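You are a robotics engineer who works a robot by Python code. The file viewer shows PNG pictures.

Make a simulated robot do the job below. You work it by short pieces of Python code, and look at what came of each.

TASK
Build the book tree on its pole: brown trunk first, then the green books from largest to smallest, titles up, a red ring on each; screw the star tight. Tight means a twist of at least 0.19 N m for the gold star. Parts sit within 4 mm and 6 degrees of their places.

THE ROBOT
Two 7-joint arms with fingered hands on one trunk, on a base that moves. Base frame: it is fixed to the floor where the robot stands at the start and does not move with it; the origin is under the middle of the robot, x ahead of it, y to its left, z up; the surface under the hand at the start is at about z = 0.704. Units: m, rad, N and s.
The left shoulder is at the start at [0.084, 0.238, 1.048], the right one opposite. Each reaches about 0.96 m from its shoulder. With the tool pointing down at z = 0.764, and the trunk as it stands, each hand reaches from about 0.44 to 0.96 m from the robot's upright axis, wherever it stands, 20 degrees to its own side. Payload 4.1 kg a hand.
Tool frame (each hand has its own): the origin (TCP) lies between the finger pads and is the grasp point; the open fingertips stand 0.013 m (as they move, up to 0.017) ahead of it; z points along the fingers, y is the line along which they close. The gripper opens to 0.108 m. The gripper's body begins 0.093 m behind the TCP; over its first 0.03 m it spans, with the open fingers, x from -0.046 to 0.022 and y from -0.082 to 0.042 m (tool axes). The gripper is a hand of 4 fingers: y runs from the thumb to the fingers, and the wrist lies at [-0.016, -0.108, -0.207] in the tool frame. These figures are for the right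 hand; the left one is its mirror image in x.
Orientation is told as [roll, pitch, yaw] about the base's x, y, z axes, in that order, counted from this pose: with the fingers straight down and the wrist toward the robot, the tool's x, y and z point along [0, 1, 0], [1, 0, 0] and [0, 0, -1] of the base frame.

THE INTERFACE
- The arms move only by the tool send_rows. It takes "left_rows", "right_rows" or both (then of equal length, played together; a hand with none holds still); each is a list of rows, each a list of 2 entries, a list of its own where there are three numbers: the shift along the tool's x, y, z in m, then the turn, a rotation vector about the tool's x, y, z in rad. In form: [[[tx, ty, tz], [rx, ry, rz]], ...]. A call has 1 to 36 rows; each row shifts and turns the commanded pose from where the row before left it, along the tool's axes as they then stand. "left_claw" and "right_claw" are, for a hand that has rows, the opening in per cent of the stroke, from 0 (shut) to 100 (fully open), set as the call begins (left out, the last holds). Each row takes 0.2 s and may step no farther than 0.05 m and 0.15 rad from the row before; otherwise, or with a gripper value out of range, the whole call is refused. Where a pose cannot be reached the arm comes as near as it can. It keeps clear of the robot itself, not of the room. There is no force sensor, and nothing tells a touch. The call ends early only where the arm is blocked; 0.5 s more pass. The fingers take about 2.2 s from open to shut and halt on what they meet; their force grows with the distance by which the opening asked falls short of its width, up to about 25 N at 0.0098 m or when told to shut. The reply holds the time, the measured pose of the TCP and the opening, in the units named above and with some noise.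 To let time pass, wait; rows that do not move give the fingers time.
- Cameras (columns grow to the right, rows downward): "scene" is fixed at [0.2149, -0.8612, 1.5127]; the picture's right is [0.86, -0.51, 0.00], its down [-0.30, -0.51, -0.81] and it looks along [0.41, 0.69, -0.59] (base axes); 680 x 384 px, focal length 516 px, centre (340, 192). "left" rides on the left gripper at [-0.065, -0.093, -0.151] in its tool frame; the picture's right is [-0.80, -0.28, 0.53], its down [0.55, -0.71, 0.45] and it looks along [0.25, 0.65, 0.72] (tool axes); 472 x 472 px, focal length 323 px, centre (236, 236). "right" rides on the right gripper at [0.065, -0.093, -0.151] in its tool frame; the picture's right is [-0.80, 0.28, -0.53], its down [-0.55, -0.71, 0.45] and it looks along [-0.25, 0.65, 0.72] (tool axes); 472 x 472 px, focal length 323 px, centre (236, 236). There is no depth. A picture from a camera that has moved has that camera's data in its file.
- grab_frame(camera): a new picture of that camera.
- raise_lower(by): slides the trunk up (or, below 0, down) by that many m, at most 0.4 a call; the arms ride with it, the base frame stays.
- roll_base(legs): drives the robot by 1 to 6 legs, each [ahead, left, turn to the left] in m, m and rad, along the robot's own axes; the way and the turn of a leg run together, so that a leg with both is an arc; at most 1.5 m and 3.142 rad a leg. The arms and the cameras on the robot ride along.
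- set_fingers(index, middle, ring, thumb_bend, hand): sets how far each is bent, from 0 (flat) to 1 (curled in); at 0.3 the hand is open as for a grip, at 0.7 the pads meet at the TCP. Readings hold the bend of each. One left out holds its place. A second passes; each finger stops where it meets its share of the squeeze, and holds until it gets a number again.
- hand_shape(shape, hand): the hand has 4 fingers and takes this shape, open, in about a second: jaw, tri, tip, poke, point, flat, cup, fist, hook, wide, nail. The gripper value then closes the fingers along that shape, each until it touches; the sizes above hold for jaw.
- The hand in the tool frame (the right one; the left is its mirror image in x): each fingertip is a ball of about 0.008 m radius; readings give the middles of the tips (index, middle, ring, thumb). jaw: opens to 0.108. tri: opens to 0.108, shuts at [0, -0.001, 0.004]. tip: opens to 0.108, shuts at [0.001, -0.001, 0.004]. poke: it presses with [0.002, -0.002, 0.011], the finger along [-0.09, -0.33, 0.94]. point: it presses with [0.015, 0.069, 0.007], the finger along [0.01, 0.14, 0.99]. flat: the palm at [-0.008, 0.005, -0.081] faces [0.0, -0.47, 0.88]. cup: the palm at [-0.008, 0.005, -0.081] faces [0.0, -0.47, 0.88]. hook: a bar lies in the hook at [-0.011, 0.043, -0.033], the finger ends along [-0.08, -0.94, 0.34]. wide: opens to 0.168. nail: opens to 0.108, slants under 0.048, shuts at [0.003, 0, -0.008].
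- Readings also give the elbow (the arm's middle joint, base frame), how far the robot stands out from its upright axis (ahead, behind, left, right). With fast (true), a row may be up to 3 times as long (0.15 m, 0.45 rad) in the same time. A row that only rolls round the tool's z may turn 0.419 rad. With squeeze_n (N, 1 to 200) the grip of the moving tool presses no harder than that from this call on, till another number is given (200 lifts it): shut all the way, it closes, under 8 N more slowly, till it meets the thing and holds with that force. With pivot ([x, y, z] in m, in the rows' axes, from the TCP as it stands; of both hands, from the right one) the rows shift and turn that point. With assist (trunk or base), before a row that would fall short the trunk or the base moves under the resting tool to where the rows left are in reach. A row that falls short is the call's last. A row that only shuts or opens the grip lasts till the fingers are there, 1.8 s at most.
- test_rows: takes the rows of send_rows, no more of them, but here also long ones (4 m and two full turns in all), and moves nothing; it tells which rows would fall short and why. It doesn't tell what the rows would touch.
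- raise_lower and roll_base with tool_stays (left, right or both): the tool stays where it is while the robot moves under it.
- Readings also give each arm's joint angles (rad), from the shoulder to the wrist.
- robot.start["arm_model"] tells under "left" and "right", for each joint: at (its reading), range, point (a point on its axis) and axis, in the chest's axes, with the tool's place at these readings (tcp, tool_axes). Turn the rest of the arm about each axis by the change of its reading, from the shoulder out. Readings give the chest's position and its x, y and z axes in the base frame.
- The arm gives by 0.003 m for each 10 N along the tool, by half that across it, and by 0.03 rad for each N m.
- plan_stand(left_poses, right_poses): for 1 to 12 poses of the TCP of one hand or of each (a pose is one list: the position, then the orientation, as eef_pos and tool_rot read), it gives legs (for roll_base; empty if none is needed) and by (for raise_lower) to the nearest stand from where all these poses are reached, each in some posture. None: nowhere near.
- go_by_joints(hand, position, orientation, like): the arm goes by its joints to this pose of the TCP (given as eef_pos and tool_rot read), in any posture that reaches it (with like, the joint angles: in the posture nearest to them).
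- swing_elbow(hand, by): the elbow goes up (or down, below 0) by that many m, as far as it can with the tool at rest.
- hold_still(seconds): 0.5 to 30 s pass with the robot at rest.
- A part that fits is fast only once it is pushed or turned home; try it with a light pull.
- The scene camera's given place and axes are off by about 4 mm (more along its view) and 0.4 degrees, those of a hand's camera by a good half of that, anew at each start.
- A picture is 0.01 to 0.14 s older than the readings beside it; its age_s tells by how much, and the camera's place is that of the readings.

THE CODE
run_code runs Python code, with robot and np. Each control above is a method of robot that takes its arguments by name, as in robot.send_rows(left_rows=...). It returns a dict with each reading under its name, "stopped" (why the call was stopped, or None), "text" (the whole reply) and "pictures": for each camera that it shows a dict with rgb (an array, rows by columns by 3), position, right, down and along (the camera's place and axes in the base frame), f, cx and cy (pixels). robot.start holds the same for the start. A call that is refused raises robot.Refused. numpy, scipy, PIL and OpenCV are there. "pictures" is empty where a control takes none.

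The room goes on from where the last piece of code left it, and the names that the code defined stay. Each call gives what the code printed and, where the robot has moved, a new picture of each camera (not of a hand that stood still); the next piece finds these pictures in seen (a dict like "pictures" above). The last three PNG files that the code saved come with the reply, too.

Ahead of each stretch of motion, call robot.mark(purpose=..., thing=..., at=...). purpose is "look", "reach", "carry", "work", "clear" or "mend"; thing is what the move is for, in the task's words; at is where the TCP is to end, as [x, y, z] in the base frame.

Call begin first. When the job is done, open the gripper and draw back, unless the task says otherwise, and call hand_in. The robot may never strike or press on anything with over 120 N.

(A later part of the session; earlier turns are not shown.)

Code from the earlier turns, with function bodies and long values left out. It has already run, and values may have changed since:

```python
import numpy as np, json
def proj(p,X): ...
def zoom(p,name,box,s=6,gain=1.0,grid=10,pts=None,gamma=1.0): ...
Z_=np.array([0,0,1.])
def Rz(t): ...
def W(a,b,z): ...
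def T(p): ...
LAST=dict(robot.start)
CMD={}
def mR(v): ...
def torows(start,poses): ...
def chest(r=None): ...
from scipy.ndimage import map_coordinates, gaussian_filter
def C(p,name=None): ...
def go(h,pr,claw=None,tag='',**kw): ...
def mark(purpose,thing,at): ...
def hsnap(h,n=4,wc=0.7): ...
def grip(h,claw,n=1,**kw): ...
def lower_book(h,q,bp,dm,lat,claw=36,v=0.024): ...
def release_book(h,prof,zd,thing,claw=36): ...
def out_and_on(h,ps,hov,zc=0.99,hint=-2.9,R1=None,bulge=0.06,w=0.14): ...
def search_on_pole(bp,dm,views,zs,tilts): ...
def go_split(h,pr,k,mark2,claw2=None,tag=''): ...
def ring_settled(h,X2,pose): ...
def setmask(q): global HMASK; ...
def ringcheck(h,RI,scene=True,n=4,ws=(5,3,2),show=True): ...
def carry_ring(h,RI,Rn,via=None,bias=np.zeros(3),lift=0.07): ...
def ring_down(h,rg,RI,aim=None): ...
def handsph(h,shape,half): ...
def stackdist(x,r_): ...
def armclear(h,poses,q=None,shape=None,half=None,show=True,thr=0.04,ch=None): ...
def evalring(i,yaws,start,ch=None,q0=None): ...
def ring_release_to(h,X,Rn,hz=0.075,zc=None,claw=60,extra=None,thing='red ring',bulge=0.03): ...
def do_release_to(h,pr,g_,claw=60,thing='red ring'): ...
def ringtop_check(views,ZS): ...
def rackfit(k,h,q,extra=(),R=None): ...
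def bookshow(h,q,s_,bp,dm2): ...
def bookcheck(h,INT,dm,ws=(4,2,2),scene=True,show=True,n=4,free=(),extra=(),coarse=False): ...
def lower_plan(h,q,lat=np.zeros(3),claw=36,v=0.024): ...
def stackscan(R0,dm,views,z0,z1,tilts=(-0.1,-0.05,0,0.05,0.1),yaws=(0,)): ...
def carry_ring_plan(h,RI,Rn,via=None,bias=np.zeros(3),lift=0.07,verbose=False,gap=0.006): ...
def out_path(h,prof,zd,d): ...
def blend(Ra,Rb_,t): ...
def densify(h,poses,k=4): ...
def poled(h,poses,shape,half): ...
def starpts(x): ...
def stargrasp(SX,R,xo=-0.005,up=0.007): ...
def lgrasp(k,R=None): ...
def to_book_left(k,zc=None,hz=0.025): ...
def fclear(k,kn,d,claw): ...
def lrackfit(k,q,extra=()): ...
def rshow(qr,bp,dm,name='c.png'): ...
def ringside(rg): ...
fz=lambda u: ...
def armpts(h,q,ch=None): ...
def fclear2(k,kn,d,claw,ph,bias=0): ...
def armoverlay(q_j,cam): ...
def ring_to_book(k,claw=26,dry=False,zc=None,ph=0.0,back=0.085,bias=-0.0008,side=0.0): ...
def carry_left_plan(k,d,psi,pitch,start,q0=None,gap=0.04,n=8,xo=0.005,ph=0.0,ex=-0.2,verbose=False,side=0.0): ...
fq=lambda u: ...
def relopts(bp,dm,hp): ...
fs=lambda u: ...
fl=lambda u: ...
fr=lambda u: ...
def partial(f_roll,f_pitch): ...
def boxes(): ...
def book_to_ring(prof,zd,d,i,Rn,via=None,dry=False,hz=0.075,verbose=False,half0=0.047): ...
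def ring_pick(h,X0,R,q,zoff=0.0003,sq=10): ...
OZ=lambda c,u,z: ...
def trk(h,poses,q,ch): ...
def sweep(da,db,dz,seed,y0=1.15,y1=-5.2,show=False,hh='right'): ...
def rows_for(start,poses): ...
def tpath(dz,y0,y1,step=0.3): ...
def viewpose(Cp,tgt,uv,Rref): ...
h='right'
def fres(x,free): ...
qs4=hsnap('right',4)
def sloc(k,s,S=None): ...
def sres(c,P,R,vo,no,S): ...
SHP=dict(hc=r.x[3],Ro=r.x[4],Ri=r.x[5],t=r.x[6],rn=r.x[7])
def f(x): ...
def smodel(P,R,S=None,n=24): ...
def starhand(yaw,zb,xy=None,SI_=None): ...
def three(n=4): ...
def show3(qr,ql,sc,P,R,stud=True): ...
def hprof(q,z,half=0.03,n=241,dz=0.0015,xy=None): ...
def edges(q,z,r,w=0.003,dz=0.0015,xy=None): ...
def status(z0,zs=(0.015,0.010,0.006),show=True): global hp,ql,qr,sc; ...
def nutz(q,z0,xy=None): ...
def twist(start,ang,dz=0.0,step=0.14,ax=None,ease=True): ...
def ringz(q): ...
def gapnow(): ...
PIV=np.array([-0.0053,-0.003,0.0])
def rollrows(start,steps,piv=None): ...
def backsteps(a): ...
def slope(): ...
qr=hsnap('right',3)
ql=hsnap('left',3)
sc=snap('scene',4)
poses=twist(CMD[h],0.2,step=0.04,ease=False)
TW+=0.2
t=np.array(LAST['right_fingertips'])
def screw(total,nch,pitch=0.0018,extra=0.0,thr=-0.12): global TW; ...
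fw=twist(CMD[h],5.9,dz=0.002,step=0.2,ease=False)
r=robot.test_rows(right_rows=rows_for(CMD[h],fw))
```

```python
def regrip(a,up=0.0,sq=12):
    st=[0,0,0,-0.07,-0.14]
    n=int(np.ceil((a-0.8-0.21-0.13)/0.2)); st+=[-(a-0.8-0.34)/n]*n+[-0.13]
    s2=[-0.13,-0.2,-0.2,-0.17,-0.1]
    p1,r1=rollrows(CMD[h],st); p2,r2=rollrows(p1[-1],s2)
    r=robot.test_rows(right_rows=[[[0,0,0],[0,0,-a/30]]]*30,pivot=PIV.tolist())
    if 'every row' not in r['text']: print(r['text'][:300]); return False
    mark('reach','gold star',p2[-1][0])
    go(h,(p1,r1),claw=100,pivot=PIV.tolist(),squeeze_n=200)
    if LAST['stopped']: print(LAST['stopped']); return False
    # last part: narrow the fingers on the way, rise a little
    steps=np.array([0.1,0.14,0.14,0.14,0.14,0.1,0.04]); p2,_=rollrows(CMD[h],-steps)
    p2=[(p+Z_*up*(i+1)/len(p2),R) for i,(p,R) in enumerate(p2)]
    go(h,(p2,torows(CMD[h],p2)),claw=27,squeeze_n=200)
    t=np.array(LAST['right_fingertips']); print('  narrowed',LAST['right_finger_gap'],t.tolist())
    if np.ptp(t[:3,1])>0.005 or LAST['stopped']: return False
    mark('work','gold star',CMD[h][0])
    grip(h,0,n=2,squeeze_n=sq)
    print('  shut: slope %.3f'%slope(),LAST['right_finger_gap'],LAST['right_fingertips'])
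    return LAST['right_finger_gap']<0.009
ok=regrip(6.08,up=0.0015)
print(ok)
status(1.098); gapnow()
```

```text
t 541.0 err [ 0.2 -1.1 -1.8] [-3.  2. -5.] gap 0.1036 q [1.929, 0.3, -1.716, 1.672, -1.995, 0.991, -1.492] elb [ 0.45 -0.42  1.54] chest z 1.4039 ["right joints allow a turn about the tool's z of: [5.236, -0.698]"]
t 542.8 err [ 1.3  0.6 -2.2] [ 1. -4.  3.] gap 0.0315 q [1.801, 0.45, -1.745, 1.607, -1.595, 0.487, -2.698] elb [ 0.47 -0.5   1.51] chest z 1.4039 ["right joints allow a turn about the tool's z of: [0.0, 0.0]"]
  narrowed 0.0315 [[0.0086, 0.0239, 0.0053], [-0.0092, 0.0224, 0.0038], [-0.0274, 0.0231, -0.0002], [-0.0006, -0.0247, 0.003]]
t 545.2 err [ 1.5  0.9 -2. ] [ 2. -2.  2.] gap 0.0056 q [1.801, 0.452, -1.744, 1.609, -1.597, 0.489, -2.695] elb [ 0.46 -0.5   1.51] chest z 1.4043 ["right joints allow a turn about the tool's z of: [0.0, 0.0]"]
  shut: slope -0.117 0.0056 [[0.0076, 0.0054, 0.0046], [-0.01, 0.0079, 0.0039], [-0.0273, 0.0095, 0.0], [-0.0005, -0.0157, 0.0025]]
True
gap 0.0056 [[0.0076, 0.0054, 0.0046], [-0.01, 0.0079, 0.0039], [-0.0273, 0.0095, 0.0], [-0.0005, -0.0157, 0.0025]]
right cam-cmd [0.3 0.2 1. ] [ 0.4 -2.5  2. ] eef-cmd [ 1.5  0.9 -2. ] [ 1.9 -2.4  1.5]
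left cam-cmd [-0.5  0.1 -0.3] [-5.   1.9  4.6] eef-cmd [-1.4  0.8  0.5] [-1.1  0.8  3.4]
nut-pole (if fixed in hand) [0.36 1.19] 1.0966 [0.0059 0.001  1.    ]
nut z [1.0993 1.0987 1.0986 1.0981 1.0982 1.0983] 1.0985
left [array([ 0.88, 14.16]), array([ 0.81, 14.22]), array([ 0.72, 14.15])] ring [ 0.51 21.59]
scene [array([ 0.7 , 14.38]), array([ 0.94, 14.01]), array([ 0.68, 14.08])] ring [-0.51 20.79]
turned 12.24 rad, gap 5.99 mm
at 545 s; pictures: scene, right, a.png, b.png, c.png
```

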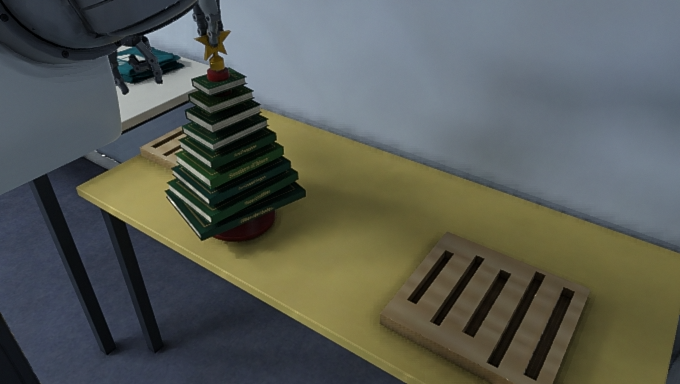

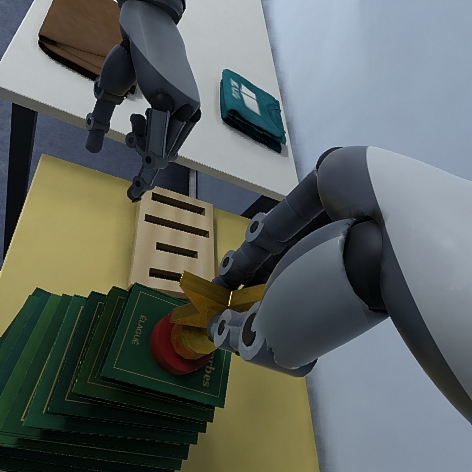

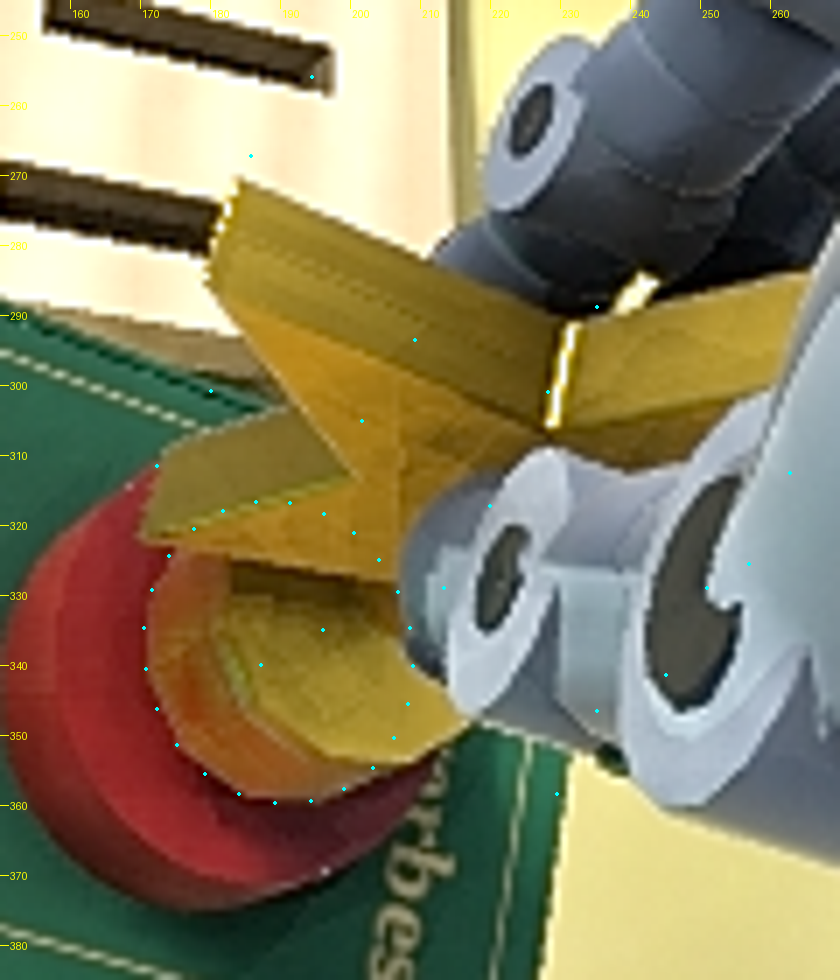

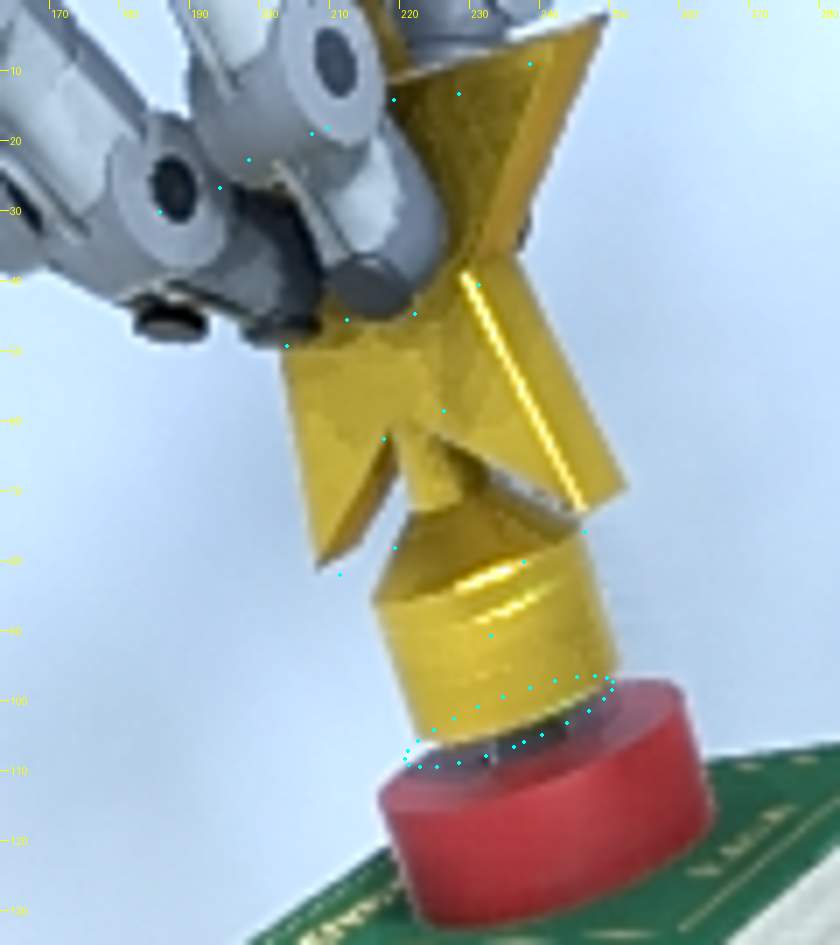

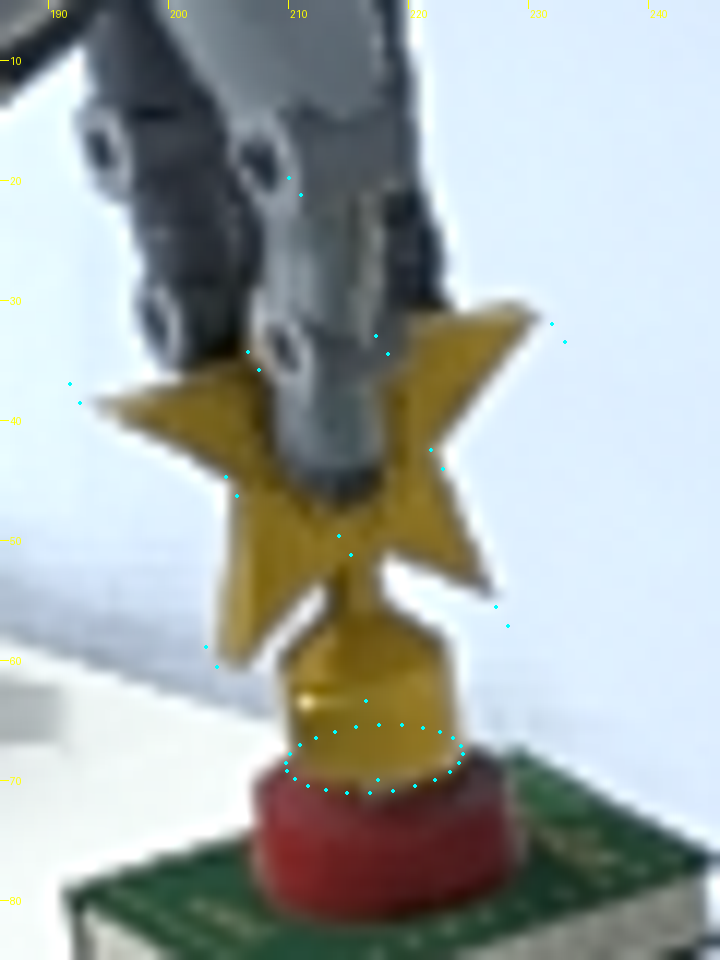

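```python
def stroke(total,nch=4):
    s0=slope()
    fw=twist(CMD[h],total,dz=0.0015,step=0.2,ease=False)
    r=robot.test_rows(right_rows=rows_for(CMD[h],fw))
    if 'every row' not in r['text']: print(r['text'][:300]); return None
    mark('work','gold star',fw[-1][0])
    return screw(total,nch,pitch=0.0015,thr=s0-0.11)
hit=stroke(6.2); print('hit',hit)
status(1.097); gapnow()
```

```text
t 547.9 err [ 0.5 -1.8 -0.7] [-1. -1.  1.] gap 0.0045 q [1.983, 0.105, -1.723, 1.452, -1.768, 1.415, -0.986] elb [ 0.43 -0.35  1.53] chest z 1.4028 ["right joints allow a turn about the tool's z of: [4.538, -1.396]"]
   TW 13.79 slope -0.118 [[0.0083, 0.0053, 0.0041], [-0.01, 0.0079, 0.0039], [-0.0273, 0.0095, 0.0], [0.0004, -0.0151, 0.0031]] None
t 550.6 err [-0.8 -0.  -1.2] [-4.  2.  9.] gap 0.0046 q [1.798, -0.155, -1.698, 0.639, -1.239, 1.997, -0.166] elb [ 0.41 -0.29  1.43] chest z 1.4016 ["right joints allow a turn about the tool's z of: [3.491, -3.142]"]
   TW 15.34 slope -0.177 [[0.0102, 0.0043, 0.0049], [-0.0096, 0.0079, 0.0053], [-0.0266, 0.0108, -0.0004], [0.0004, -0.0151, 0.0031]] None
t 554.1 err [-0.2  0.2 -0.1] [-3.  4.  7.] gap 0.0039 q [1.651, 0.159, -1.714, 0.916, -0.604, 1.459, 1.19] elb [ 0.46 -0.41  1.42] chest z 1.4048 ["right joints allow a turn about the tool's z of: [1.92, -4.538]"]
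   TW 16.89 slope -0.139 [[0.0084, 0.0049, 0.0055], [-0.0105, 0.0082, 0.0048], [-0.0268, 0.0098, -0.0001], [0.0004, -0.0151, 0.0031]] None
t 556.8 err [ 0.4 -0.1  1. ] [-3.  1.  2.] gap 0.0038 q [2.033, 0.38, -2.178, 1.672, -0.602, 0.07, 2.751] elb [ 0.44 -0.45  1.58] chest z 1.4043 ["right joints allow a turn about the tool's z of: [0.349, -5.934]"]
   TW 18.44 slope -0.161 [[0.0092, 0.004, 0.0044], [-0.0105, 0.0082, 0.0048], [-0.0268, 0.0098, -0.0001], [-0.0009, -0.0158, 0.0029]] None
hit False
gap 0.0038 [[0.0092, 0.004, 0.0044], [-0.0105, 0.0082, 0.0048], [-0.0268, 0.0098, -0.0001], [-0.0009, -0.0158, 0.0029]]
right cam-cmd [ 0.8 -1.4  2.9] [-5.3  2.  -0.3] eef-cmd [ 0.4 -0.1  1. ] [-3.3  1.1  2.4]
left cam-cmd [-1.1  0.4 -0.4] [-5.5  1.7  4.6] eef-cmd [-1.6  0.9 -0.9] [-1.1  0.8  3.4]
nut-pole (if fixed in hand) [-0.17 -0.21] 1.0969 [0.0097 0.0071 0.9999]
nut z [1.0972 1.097  1.0969 1.0962 1.0964 1.0966] 1.0967
left [array([ 0.76, 14.19]), array([ 0.75, 14.22]), array([ 0.67, 14.18])] ring [ 0.51 21.43]
scene [array([ 1.  , 14.21]), array([ 0.82, 14.02]), array([ 0.69, 14.27])] ring [-0.51 20.98]
turned 18.44 rad, gap 4.71 mm
at 557 s; pictures: scene, right, a.png, b.png, c.png
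```

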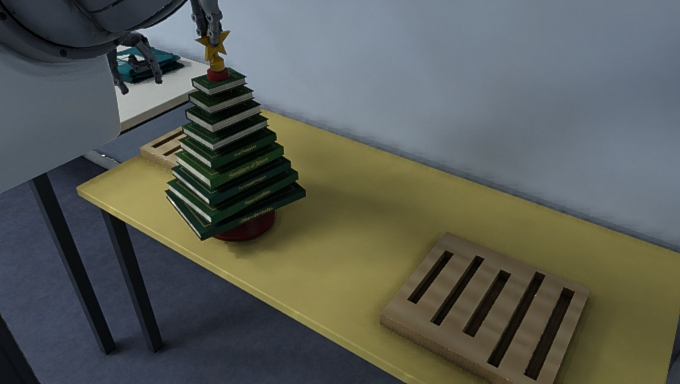

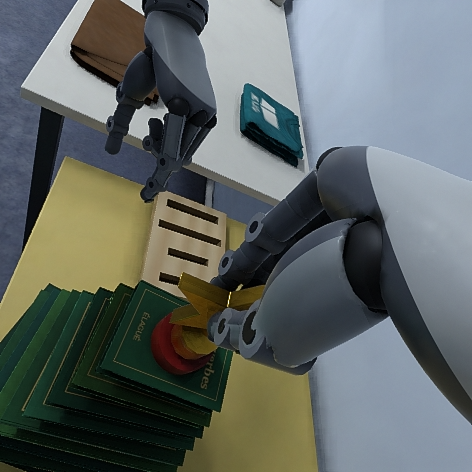

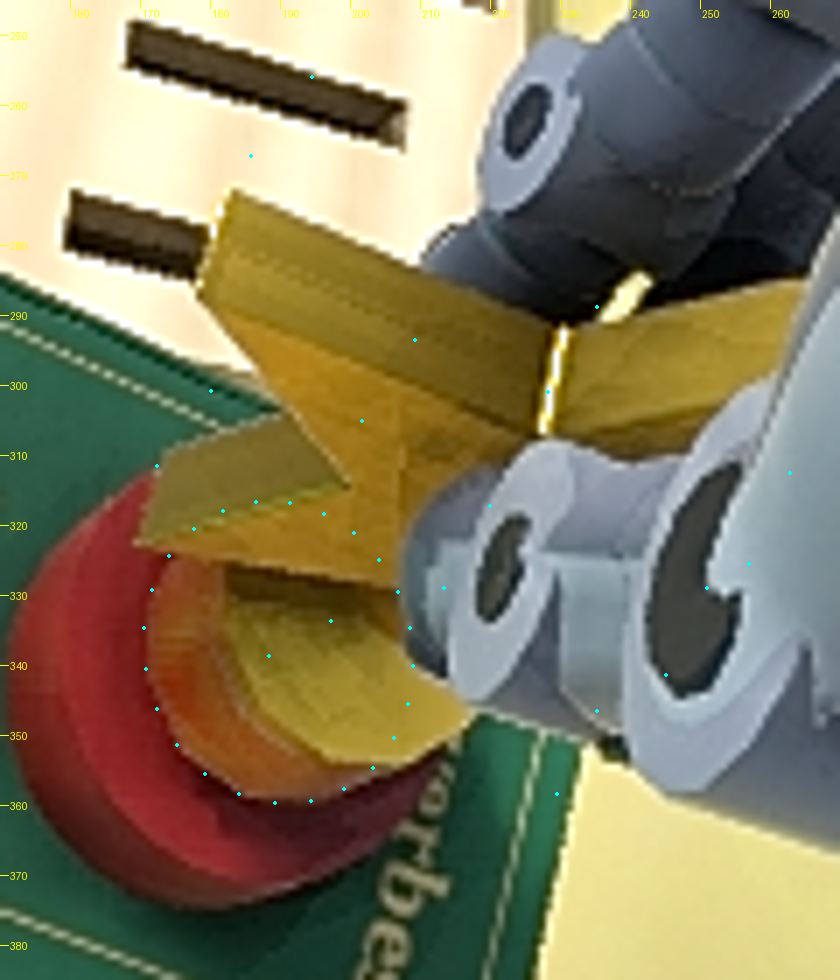

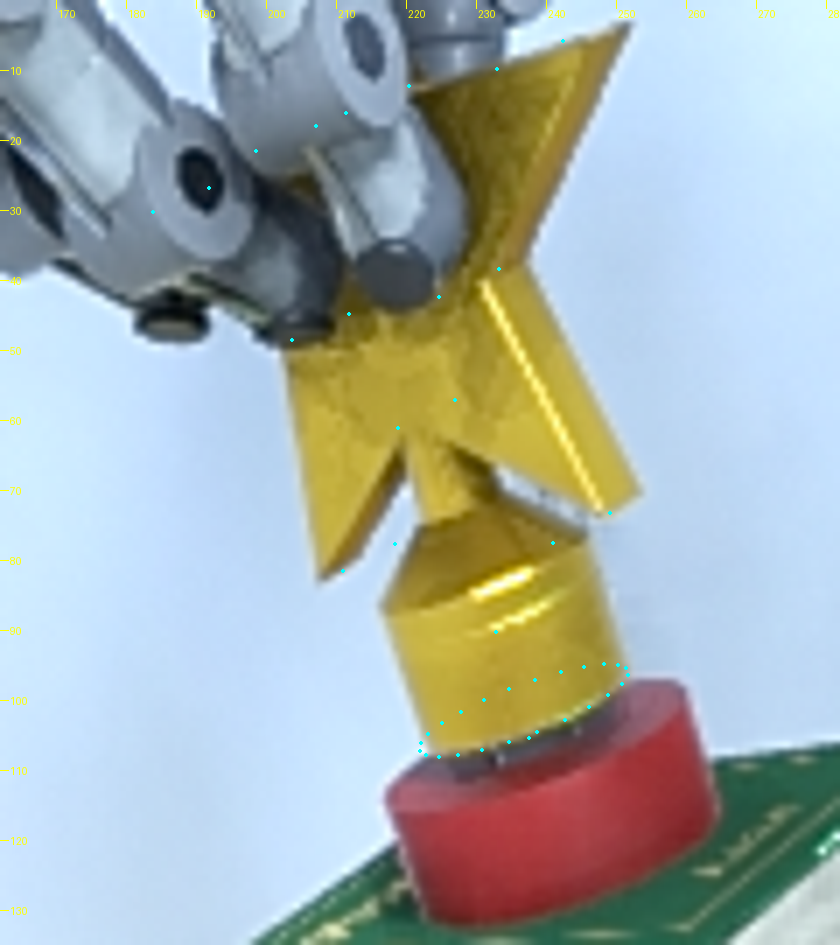

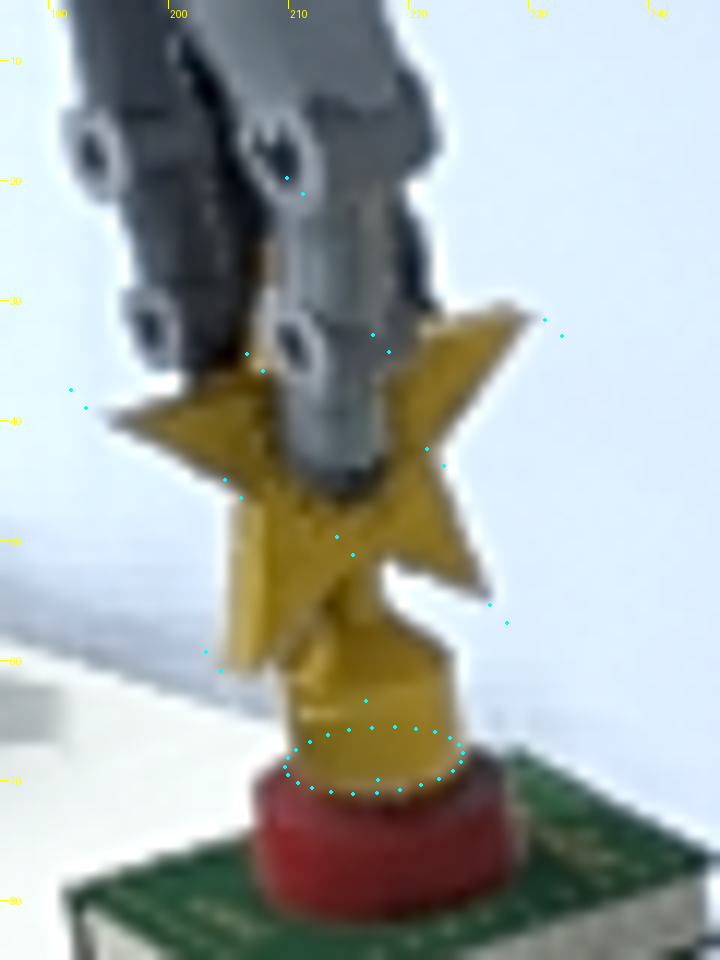

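```python
for ext,a in ((0,6.2),(0,6.3),(0.15,6.35),(0.2,6.45)):
    rows=([[[0,0,0],[0,0,ext/2]]]*2 if ext else [])+[[[0,0,0],[0,0,-a/32]]]*32
    r=robot.test_rows(right_rows=rows,pivot=PIV.tolist()); print(ext,a,r['text'][:200].split('\n')[0])
Q,E=trk('right',twist(CMD[h],-6.3,step=0.1,ease=False),np.array(LAST['right_joint angles']),chest())
for i in [0,1,2,4,8]+list(range(len(Q)-6,len(Q))): print(i,np.round(Q[i],2),'%.4f'%E[i])
```

```text
0 6.2 every row is in reach
0 6.3 every row is in reach
0.15 6.35 every row is in reach
0.2 6.45 every row is in reach
0 [ 1.95  0.41 -2.09  1.62 -0.65  0.17  2.65] 0.0000
1 [ 1.88  0.44 -2.01  1.59 -0.67  0.27  2.53] 0.0000
2 [ 1.82  0.45 -1.93  1.55 -0.68  0.37  2.42] 0.0000
4 [ 1.72  0.44 -1.82  1.46 -0.67  0.56  2.19] 0.0000
8 [ 1.64  0.36 -1.71  1.27 -0.63  0.93  1.78] 0.0000
57 [ 2.05  0.33 -1.91  1.67 -1.91  0.54 -1.81] 0.0000
58 [ 2.04  0.35 -1.93  1.66 -1.84  0.46 -1.96] 0.0001
59 [ 2.04  0.36 -1.96  1.64 -1.73  0.37 -2.16] 0.0002
60 [ 2.01  0.38 -1.97  1.62 -1.56  0.31 -2.45] 0.0002
61 [ 1.93  0.42 -1.92  1.6  -1.41  0.33 -2.75] 0.0000
62 [ 1.8   0.45 -1.79  1.57 -1.37  0.43 -2.99] 0.0004
at 557 s; pictures: scene
```

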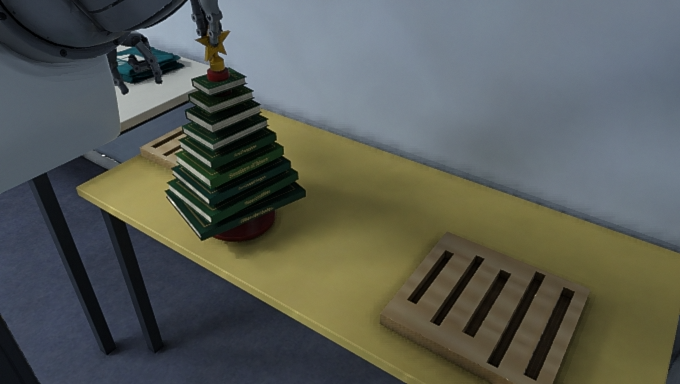

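```python
ok=regrip(6.28,up=0.0005); print(ok)
if ok:
    hit=stroke(6.28); print('hit',hit)
status(1.096); gapnow()
```

```text
t 566.4 err [ 0.9 -0.5  0.3] [1. 0. 4.] gap 0.1054 q [1.925, 0.321, -1.719, 1.682, -1.998, 0.932, -1.571] elb [ 0.45 -0.44  1.54] chest z 1.4033 ["right joints allow a turn about the tool's z of: [5.411, -0.524]"]
t 568.3 err [-0.3 -1.1  0.4] [-1.  3.  2.] gap 0.0303 q [1.747, 0.466, -1.707, 1.587, -1.491, 0.504, -2.908] elb [ 0.46 -0.51  1.49] chest z 1.4034 ["right joints allow a turn about the tool's z of: [0.0, 0.0]"]
  narrowed 0.0303 [[0.0076, 0.0203, 0.0036], [-0.0098, 0.0214, 0.0038], [-0.027, 0.0227, 0.0007], [-0.0017, -0.0203, 0.0025]]
t 570.7 err [-0.3 -1.4  0.4] [-1.  3.  2.] gap 0.0053 q [1.749, 0.464, -1.705, 1.587, -1.491, 0.504, -2.904] elb [ 0.46 -0.51  1.49] chest z 1.4041 ["right joints allow a turn about the tool's z of: [0.0, 0.0]"]
  shut: slope -0.027 0.0053 [[0.0095, 0.0074, 0.0039], [-0.0105, 0.008, 0.0045], [-0.0281, 0.0084, 0.0006], [0.0, -0.0144, 0.003]]
True
t 573.4 err [-0.9 -0.8  0.6] [0. 1. 6.] gap 0.0052 q [1.991, 0.117, -1.733, 1.475, -1.782, 1.37, -1.021] elb [ 0.43 -0.35  1.54] chest z 1.403 ["right joints allow a turn about the tool's z of: [4.538, -1.396]"]
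   TW 20.01 slope -0.013 [[0.0095, 0.0074, 0.0039], [-0.0105, 0.008, 0.0045], [-0.0284, 0.0079, -0.0005], [0.0, -0.0144, 0.003]] None
t 576.1 err [-0.6  0.5  1.3] [-4.  0.  2.] gap 0.0045 q [1.803, -0.152, -1.693, 0.658, -1.258, 1.991, -0.185] elb [ 0.42 -0.29  1.44] chest z 1.402 ["right joints allow a turn about the tool's z of: [3.491, -3.142]"]
   TW 21.58 slope -0.019 [[0.0095, 0.0074, 0.0039], [-0.009, 0.0081, 0.0045], [-0.0274, 0.0081, 0.0003], [0.0, -0.0144, 0.003]] None
t 579.0 err [-0.6 -1.3  2.5] [-5.  0. -0.] gap 0.0044 q [1.656, 0.154, -1.714, 0.911, -0.607, 1.468, 1.185] elb [ 0.46 -0.41  1.42] chest z 1.4036 ["right joints allow a turn about the tool's z of: [1.92, -4.538]"]
   TW 23.15 slope -0.055 [[0.0079, 0.0068, 0.0044], [-0.0095, 0.0086, 0.0042], [-0.0266, 0.0087, -0.0015], [0.0, -0.0144, 0.003]] None
t 581.7 err [ 0.2 -0.1  1.7] [ 0.  7. -0.] gap 0.0047 q [2.042, 0.391, -2.173, 1.684, -0.578, 0.07, 2.733] elb [ 0.44 -0.46  1.58] chest z 1.3982 ["right joints allow a turn about the tool's z of: [0.349, -5.934]"]
   TW 24.72 slope -0.087 [[0.0083, 0.0064, 0.0046], [-0.0095, 0.0086, 0.0042], [-0.0274, 0.0095, -0.0017], [-0.0006, -0.0155, 0.0035]] None
hit False
gap 0.0047 [[0.0083, 0.0064, 0.0046], [-0.0095, 0.0086, 0.0042], [-0.0274, 0.0095, -0.0017], [-0.0006, -0.0155, 0.0035]]
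right cam-cmd [-0.2 -1.2  4.4] [-0.5  7.3  1. ] eef-cmd [ 0.2 -0.1  1.7] [ 0.   7.5 -0.4]
left cam-cmd [2.2 0.7 0.1] [-3.9  0.6  4.4] eef-cmd [-0.2  1.   0. ] [-1.1  0.8  3.4]
nut-pole (if fixed in hand) [-1.    0.14] 1.0967 [0.0156 0.0031 0.9999]
nut z [1.0963 1.0961 1.0961 1.0958 1.096  1.0963] 1.0961
left [array([-0.17, 14.12]), array([-0.2 , 14.13]), array([-0.18, 14.13])] ring [-0.52 21.51]
scene [array([ 0.63, 14.5 ]), array([ 0.77, 14.01]), array([ 0.52, 14.25])] ring [-0.3 21. ]
turned 24.72 rad, gap 3.24 mm
at 582 s; pictures: scene, a.png, b.png, c.png
```

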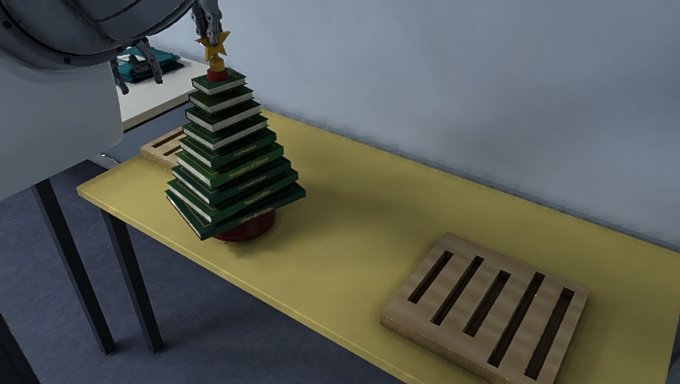

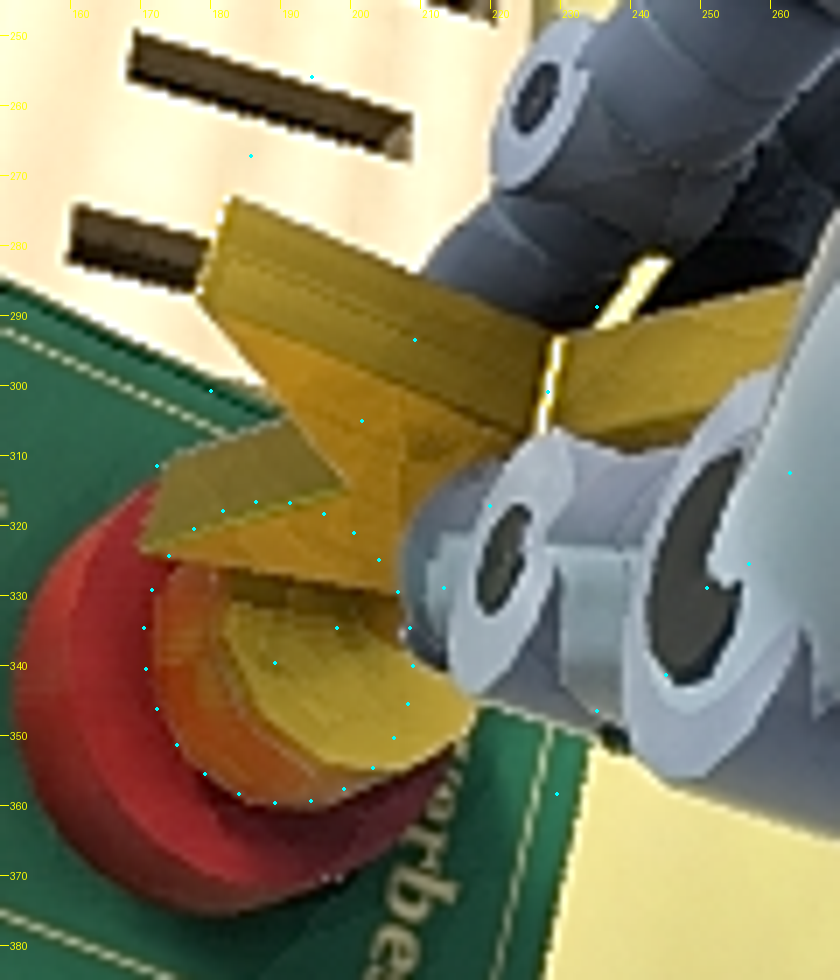

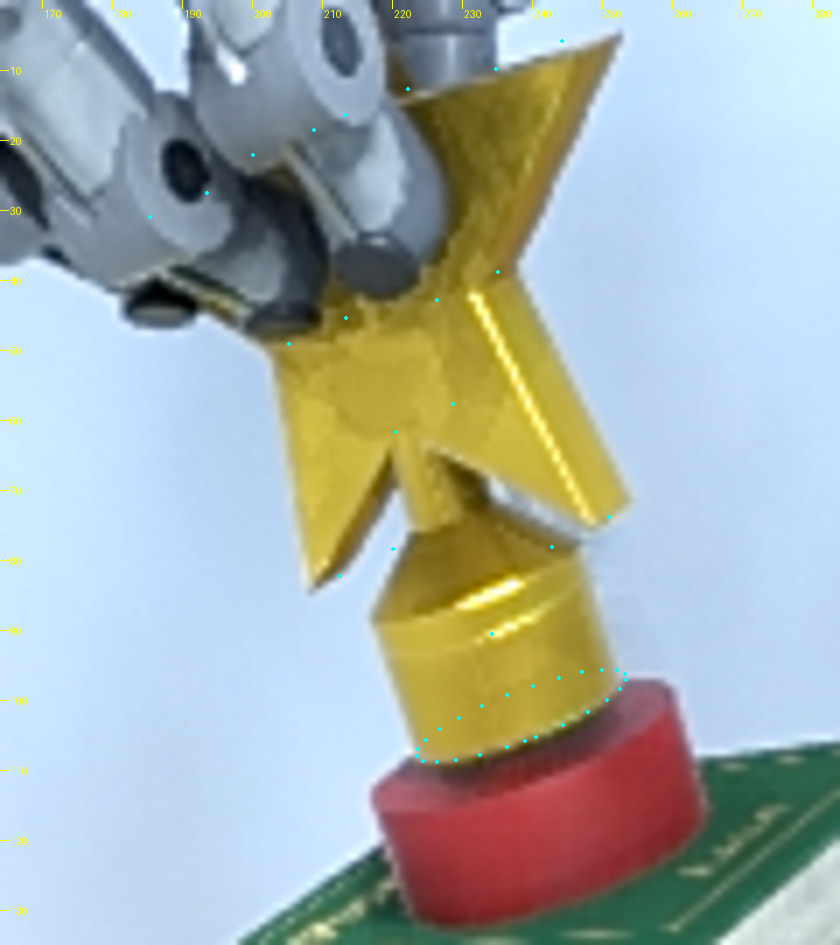

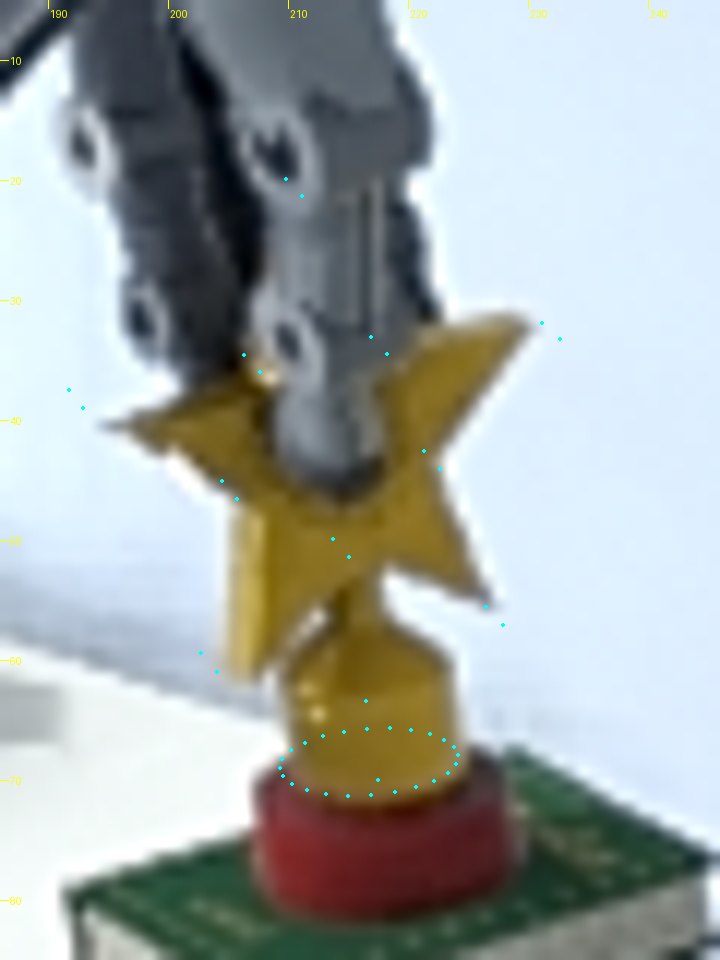

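```python
from scipy.optimize import minimize
def projv(c,X):
    d=np.asarray(X)-np.array(c['position']); z=d@np.array(c['along'])
    return np.stack([c['cx']+c['f']*(d@np.array(c['right']))/z,c['cy']+c['f']*(d@np.array(c['down']))/z],-1)
SEG=[((1,1),(2,1),0.35,0.95),((1,-1),(2,-1),0.05,0.95),((2,1),(2,-1),0.1,0.9),((2,-1),(3,-1),0.05,0.95),((3,-1),(4,-1),0.05,0.95),((4,-1),(5,-1),0.05,0.7),((4,1),(4,-1),0.1,0.9),((1,1),(1,-1),0.1,0.9),((1,1),(0,1),0.05,0.5)]
SL={(k,s):sloc(k,s) for k in range(10) for s in (-1,1)}
def platefit(q,x0=None,show=False):
    c=C(q); hp=q['pose']; img=np.asarray(q['rgbf'],float)
    def G(sig):
        im=np.log(gaussian_filter(img,(sig,sig,0))+12)
        return np.gradient(im,axis=1),np.gradient(im,axis=0)
    def score(x,g):
        R=hp[1]@Rz(x[3])@np.diag([1,-1,-1.]); 
        a=R[:,2]; ax=np.cross(a,Z_); R=mR(ax)@R
        P=hp[0]+hp[1]@x[:3]-R[:,2]*SHP['hc']; s=0
        for A,B,t0,t1 in SEG:
            uv=projv(c,np.array([P+R@SL[A],P+R@SL[B]])); d=uv[1]-uv[0]; L=np.linalg.norm(d); n=np.array([d[1],-d[0]])/L
            pts=uv[0]+np.linspace(t0,t1,12)[:,None]*d
            v=np.stack([map_coordinates(g[0][:,:,k],[pts[:,1]-.5,pts[:,0]-.5],order=1)*n[0]+map_coordinates(g[1][:,:,k],[pts[:,1]-.5,pts[:,0]-.5],order=1)*n[1] for k in range(3)],1)
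            s+=np.sqrt(np.linalg.norm(v,axis=1)).mean()*np.sqrt(L)
        return -s,P,R
    g=G(1.0); best=None
    x0=np.array([-0.0053,-0.0035,0.008,slope()]) if x0 is None else np.array(x0)
    cands=[]
    for da in np.arange(-0.3,0.31,0.03):
        for dy in (-0.002,-0.001,0,0.001,0.002):
            for dx in (-0.0015,0,0.0015):
                x=x0+np.array([dx,dy,0,da]); cands.append((score(x,g)[0],x))
    cands.sort(key=lambda t:t[0]); sc_=np.array([.001,.001,.001,.02])
    for s,x in cands[:3]:
        r=minimize(lambda y:score(x+y*sc_,g)[0],np.zeros(4),method='Nelder-Mead',options=dict(initial_simplex=np.vstack([np.zeros(4),np.eye(4)*0.6]),xatol=0.02,fatol=1e-3))
        if best is None or r.fun<best[0]: best=(r.fun,x+r.x*sc_)
    _,P,R=score(best[1],g)
    if show: zoom(q,'a.png',(150,245,280,385),6,1.8,gamma=0.8,pts=[proj(c,x) for x in smodel(P,R)])
    return best[1],np.arctan2(R[1,0],R[0,0]),best[0]
print(platefit(qs4,[-0.0053,-0.0035,0.008,0.1]))
print(platefit(qr,show=True))
```

```text
(array([-0.0048, -0.0038,  0.0071,  0.1399]), np.float64(1.3989063841151068), np.float64(-29.15023340989847))
(array([-0.0048, -0.0045,  0.0067, -0.1503]), np.float64(-2.8761659870796894), np.float64(-28.31420616842444))
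at 582 s; pictures: a.png
```

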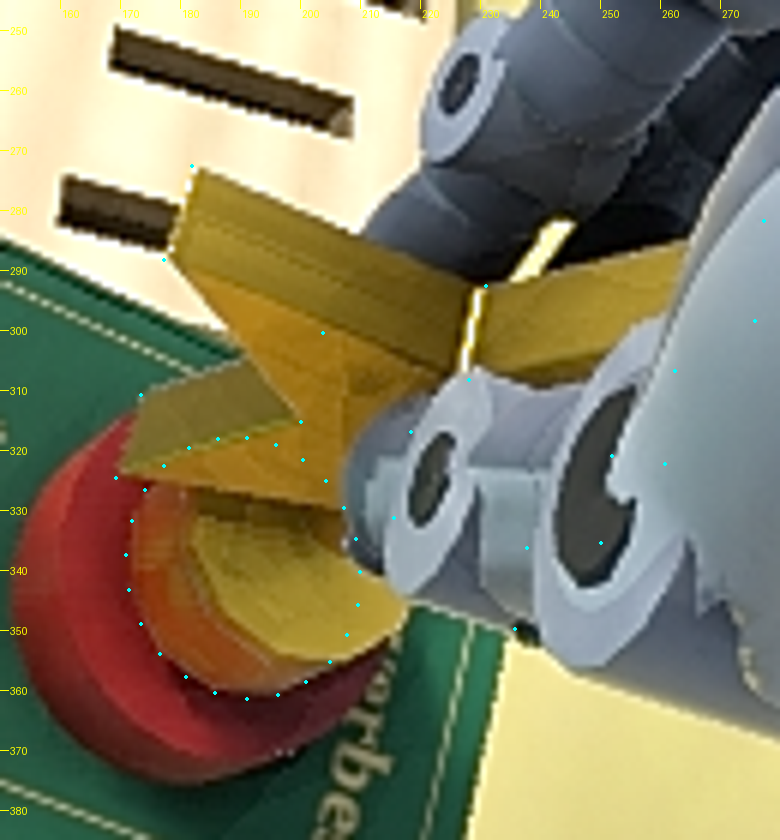

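```python
ok=regrip(6.28,up=0.0); print(ok)
if ok:
    qr=hsnap('right',2); xs0=platefit(qr); print('plate',xs0)
    hit=stroke(6.28,nch=6); print('hit',hit)
status(1.095); gapnow(); print(platefit(qr))
```

```text
t 590.7 err [-1.7  0.2  2.3] [-3.  1.  2.] gap 0.1056 q [1.963, 0.314, -1.749, 1.679, -1.965, 0.902, -1.56] elb [ 0.45 -0.43  1.55] chest z 1.4008 ["right joints allow a turn about the tool's z of: [5.934, -0.524]"]
t 592.6 err [-0.4  0.1  4.2] [-3. -3.  1.] gap 0.0322 q [1.775, 0.463, -1.724, 1.59, -1.475, 0.492, -2.899] elb [ 0.47 -0.5   1.5 ] chest z 1.4008 ["right joints allow a turn about the tool's z of: [0.0, 0.0]"]
  narrowed 0.0322 [[0.0082, 0.0229, 0.0035], [-0.0094, 0.0224, 0.0035], [-0.0276, 0.022, -0.0001], [-0.001, -0.0237, 0.0027]]
t 594.3 err [-0.2 -0.4  3.9] [-3. -1.  1.] gap 0.0078 q [1.773, 0.463, -1.724, 1.59, -1.475, 0.492, -2.901] elb [ 0.47 -0.5   1.5 ] chest z 1.4004 ["right joints allow a turn about the tool's z of: [0.0, 0.0]"]
  shut: slope -0.151 0.0078 [[0.0073, 0.0047, 0.0024], [-0.0086, 0.0068, 0.0045], [-0.0277, 0.01, 0.0004], [0.0002, -0.0158, 0.003]]
True
right cam-cmd [-0.2 -1.3  4.5] [-1.7  0.8 -1.3] eef-cmd [-0.2 -0.4  3.9] [-3.  -1.   0.6]
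plate (array([-0.0047, -0.0055,  0.0063, -0.1622]), np.float64(-2.8680600592223517), np.float64(-29.29131163941635))
t 596.5 err [-1.4  1.8  5.5] [ 1. -3. 57.] gap 0.0083 q [2.032, 0.251, -1.785, 1.66, -1.934, 0.998, -1.356] elb [ 0.43 -0.4   1.57] chest z 1.3997 ["right joints allow a turn about the tool's z of: [5.585, -0.873]"]
   TW 25.77 slope -0.779 [[0.007, -0.0014, 0.0013], [-0.0091, 0.0114, 0.0063], [-0.0242, 0.0229, 0.003], [-0.002, -0.0237, 0.0044]] None
hit True
gap 0.0083 [[0.007, -0.0014, 0.0013], [-0.0091, 0.0114, 0.0063], [-0.0242, 0.0229, 0.003], [-0.002, -0.0237, 0.0044]]
right cam-cmd [-1.7  0.8  7.2] [ 0.4 -2.5 56.5] eef-cmd [-1.4  1.8  5.5] [ 1.3 -2.7 57.2]
left cam-cmd [ 1.   0.8 -2. ] [-3.5  0.4  5. ] eef-cmd [-0.7  0.1  1.1] [-1.1  0.8  3.4]
nut-pole (if fixed in hand) [-0.58  2.05] 1.0989 [ 0.0044 -0.0063  1.    ]
nut z [1.0958 1.0956 1.0955 1.0951 1.0953 1.0956] 1.0955
left [array([ 0.12, 14.06]), array([ 0.11, 14.14]), array([ 0.06, 14.14])] ring [-0.03 21.4 ]
scene [array([ 1.33, 13.74]), array([ 0.91, 13.71]), array([ 0.52, 14.16])] ring [-0.4  21.12]
turned 25.77 rad, gap 3.23 mm
(array([-0.0055, -0.0066,  0.0062, -0.7711]), np.float64(3.0346653030957205), np.float64(-26.076579175452803))
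at 596 s; pictures: scene, right, a.png, b.png, c.png
```

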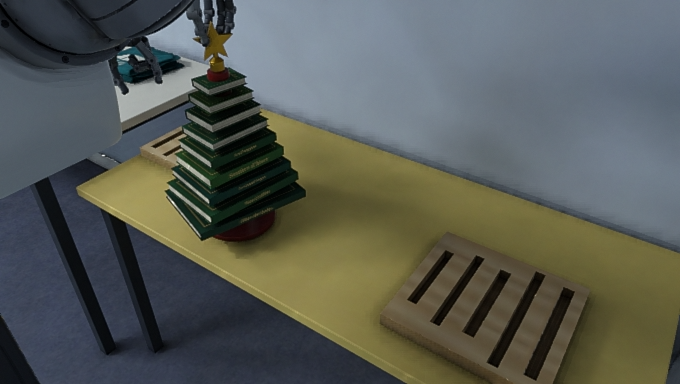

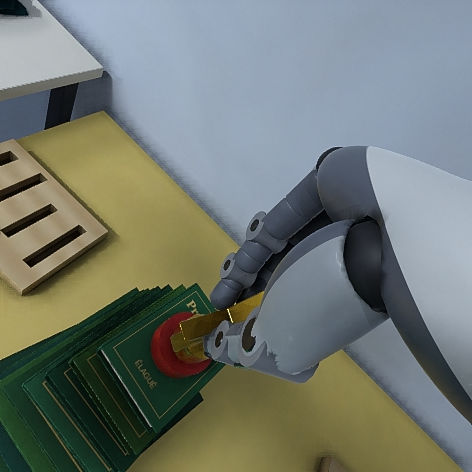

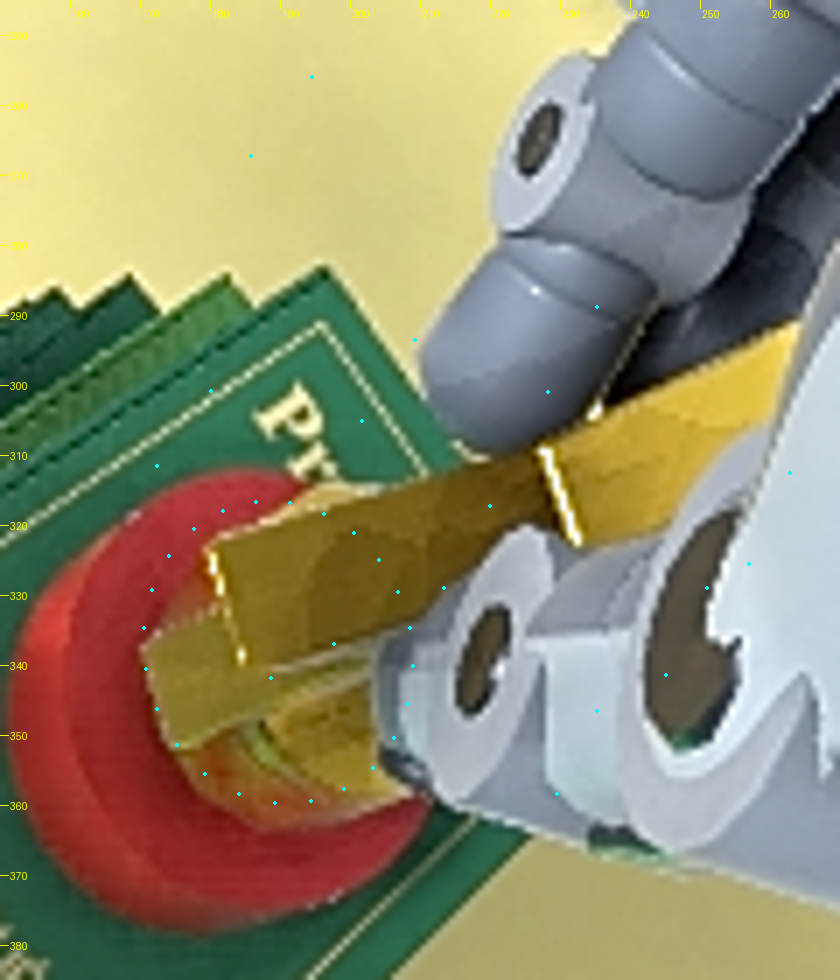

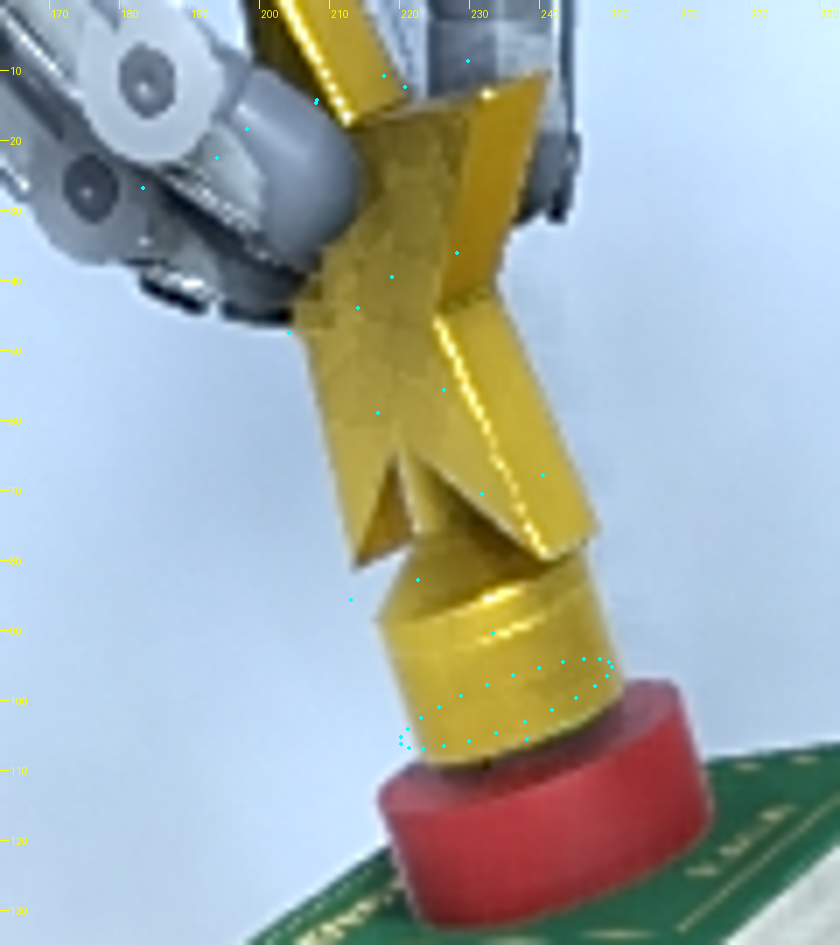

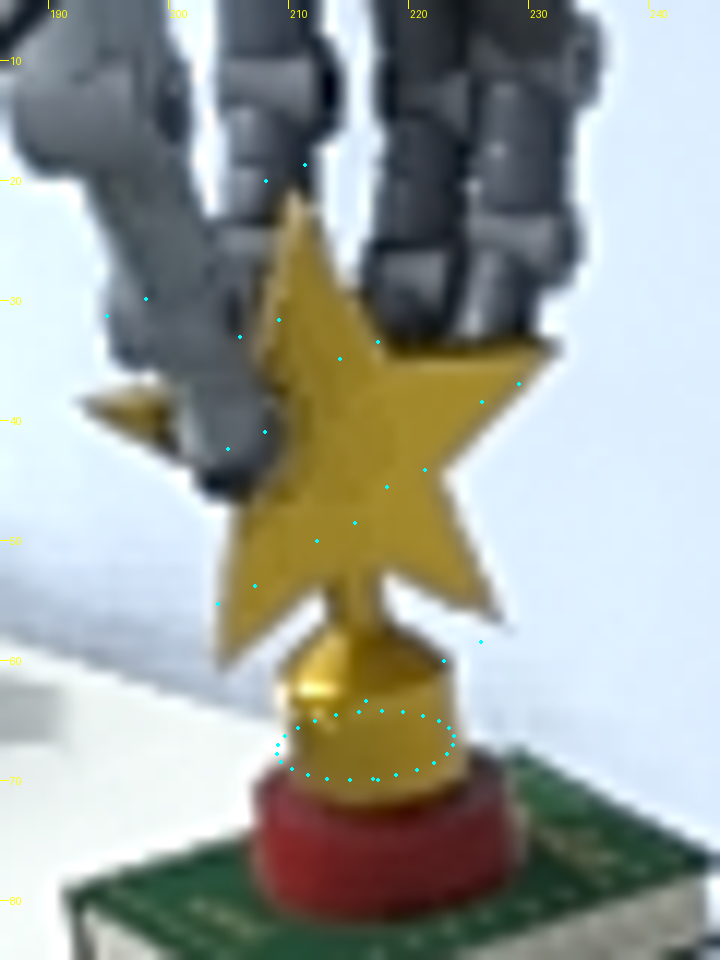

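```python
qlT=ql; scT=sc
mark('clear','gold star',W(0.47,-0.30,1.24))
grip(h,78,n=3)
print(LAST['right_finger_gap'],LAST['right_fingertips'])
status(1.095); gapnow(); print(platefit(qr,[-0.005,-0.005,0.006,-0.82]))
```

```text
t 599.0 err [-1.2  0.8  2.7] [ 1. -1.  2.] gap 0.0861 q [2.033, 0.237, -1.785, 1.646, -1.92, 1.031, -1.319] elb [ 0.43 -0.39  1.56] chest z 1.3991 ["right joints allow a turn about the tool's z of: [5.585, -0.873]"]
0.0861 [[0.0084, 0.0503, 0.0042], [-0.0088, 0.049, 0.0045], [-0.0272, 0.0502, 0.0002], [-0.0066, -0.0499, 0.0031]]
gap 0.0861 [[0.0084, 0.0503, 0.0042], [-0.0088, 0.049, 0.0045], [-0.0272, 0.0502, 0.0002], [-0.0066, -0.0499, 0.0031]]
right cam-cmd [-1.6  1.   5.8] [ 1. -1.  4.] eef-cmd [-1.2  0.8  2.7] [ 0.8 -0.5  2.3]
left cam-cmd [ 0.9  0.6 -1.9] [-3.3  0.3  5.1] eef-cmd [-0.7 -0.   1.2] [-1.1  0.8  3.4]
nut-pole (if fixed in hand) [-0.88  1.74] 1.0973 [ 0.0059 -0.0067  1.    ]
nut z [1.0956 1.0955 1.0954 1.095  1.0952 1.0955] 1.0954
left [array([ 0.04, 14.07]), array([-0.01, 14.14]), array([ 0.05, 14.2 ])] ring [-0.25 21.52]
scene [array([ 1.32, 13.75]), array([ 0.87, 13.74]), array([ 0.46, 14.1 ])] ring [-0.58 20.93]
turned 25.77 rad, gap 3.25 mm
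(array([-0.007 , -0.0036,  0.0124, -0.8004]), np.float64(3.0101642626270535), np.float64(-25.978104554377087))
at 599 s; pictures: scene, right, a.png, b.png, c.png
```

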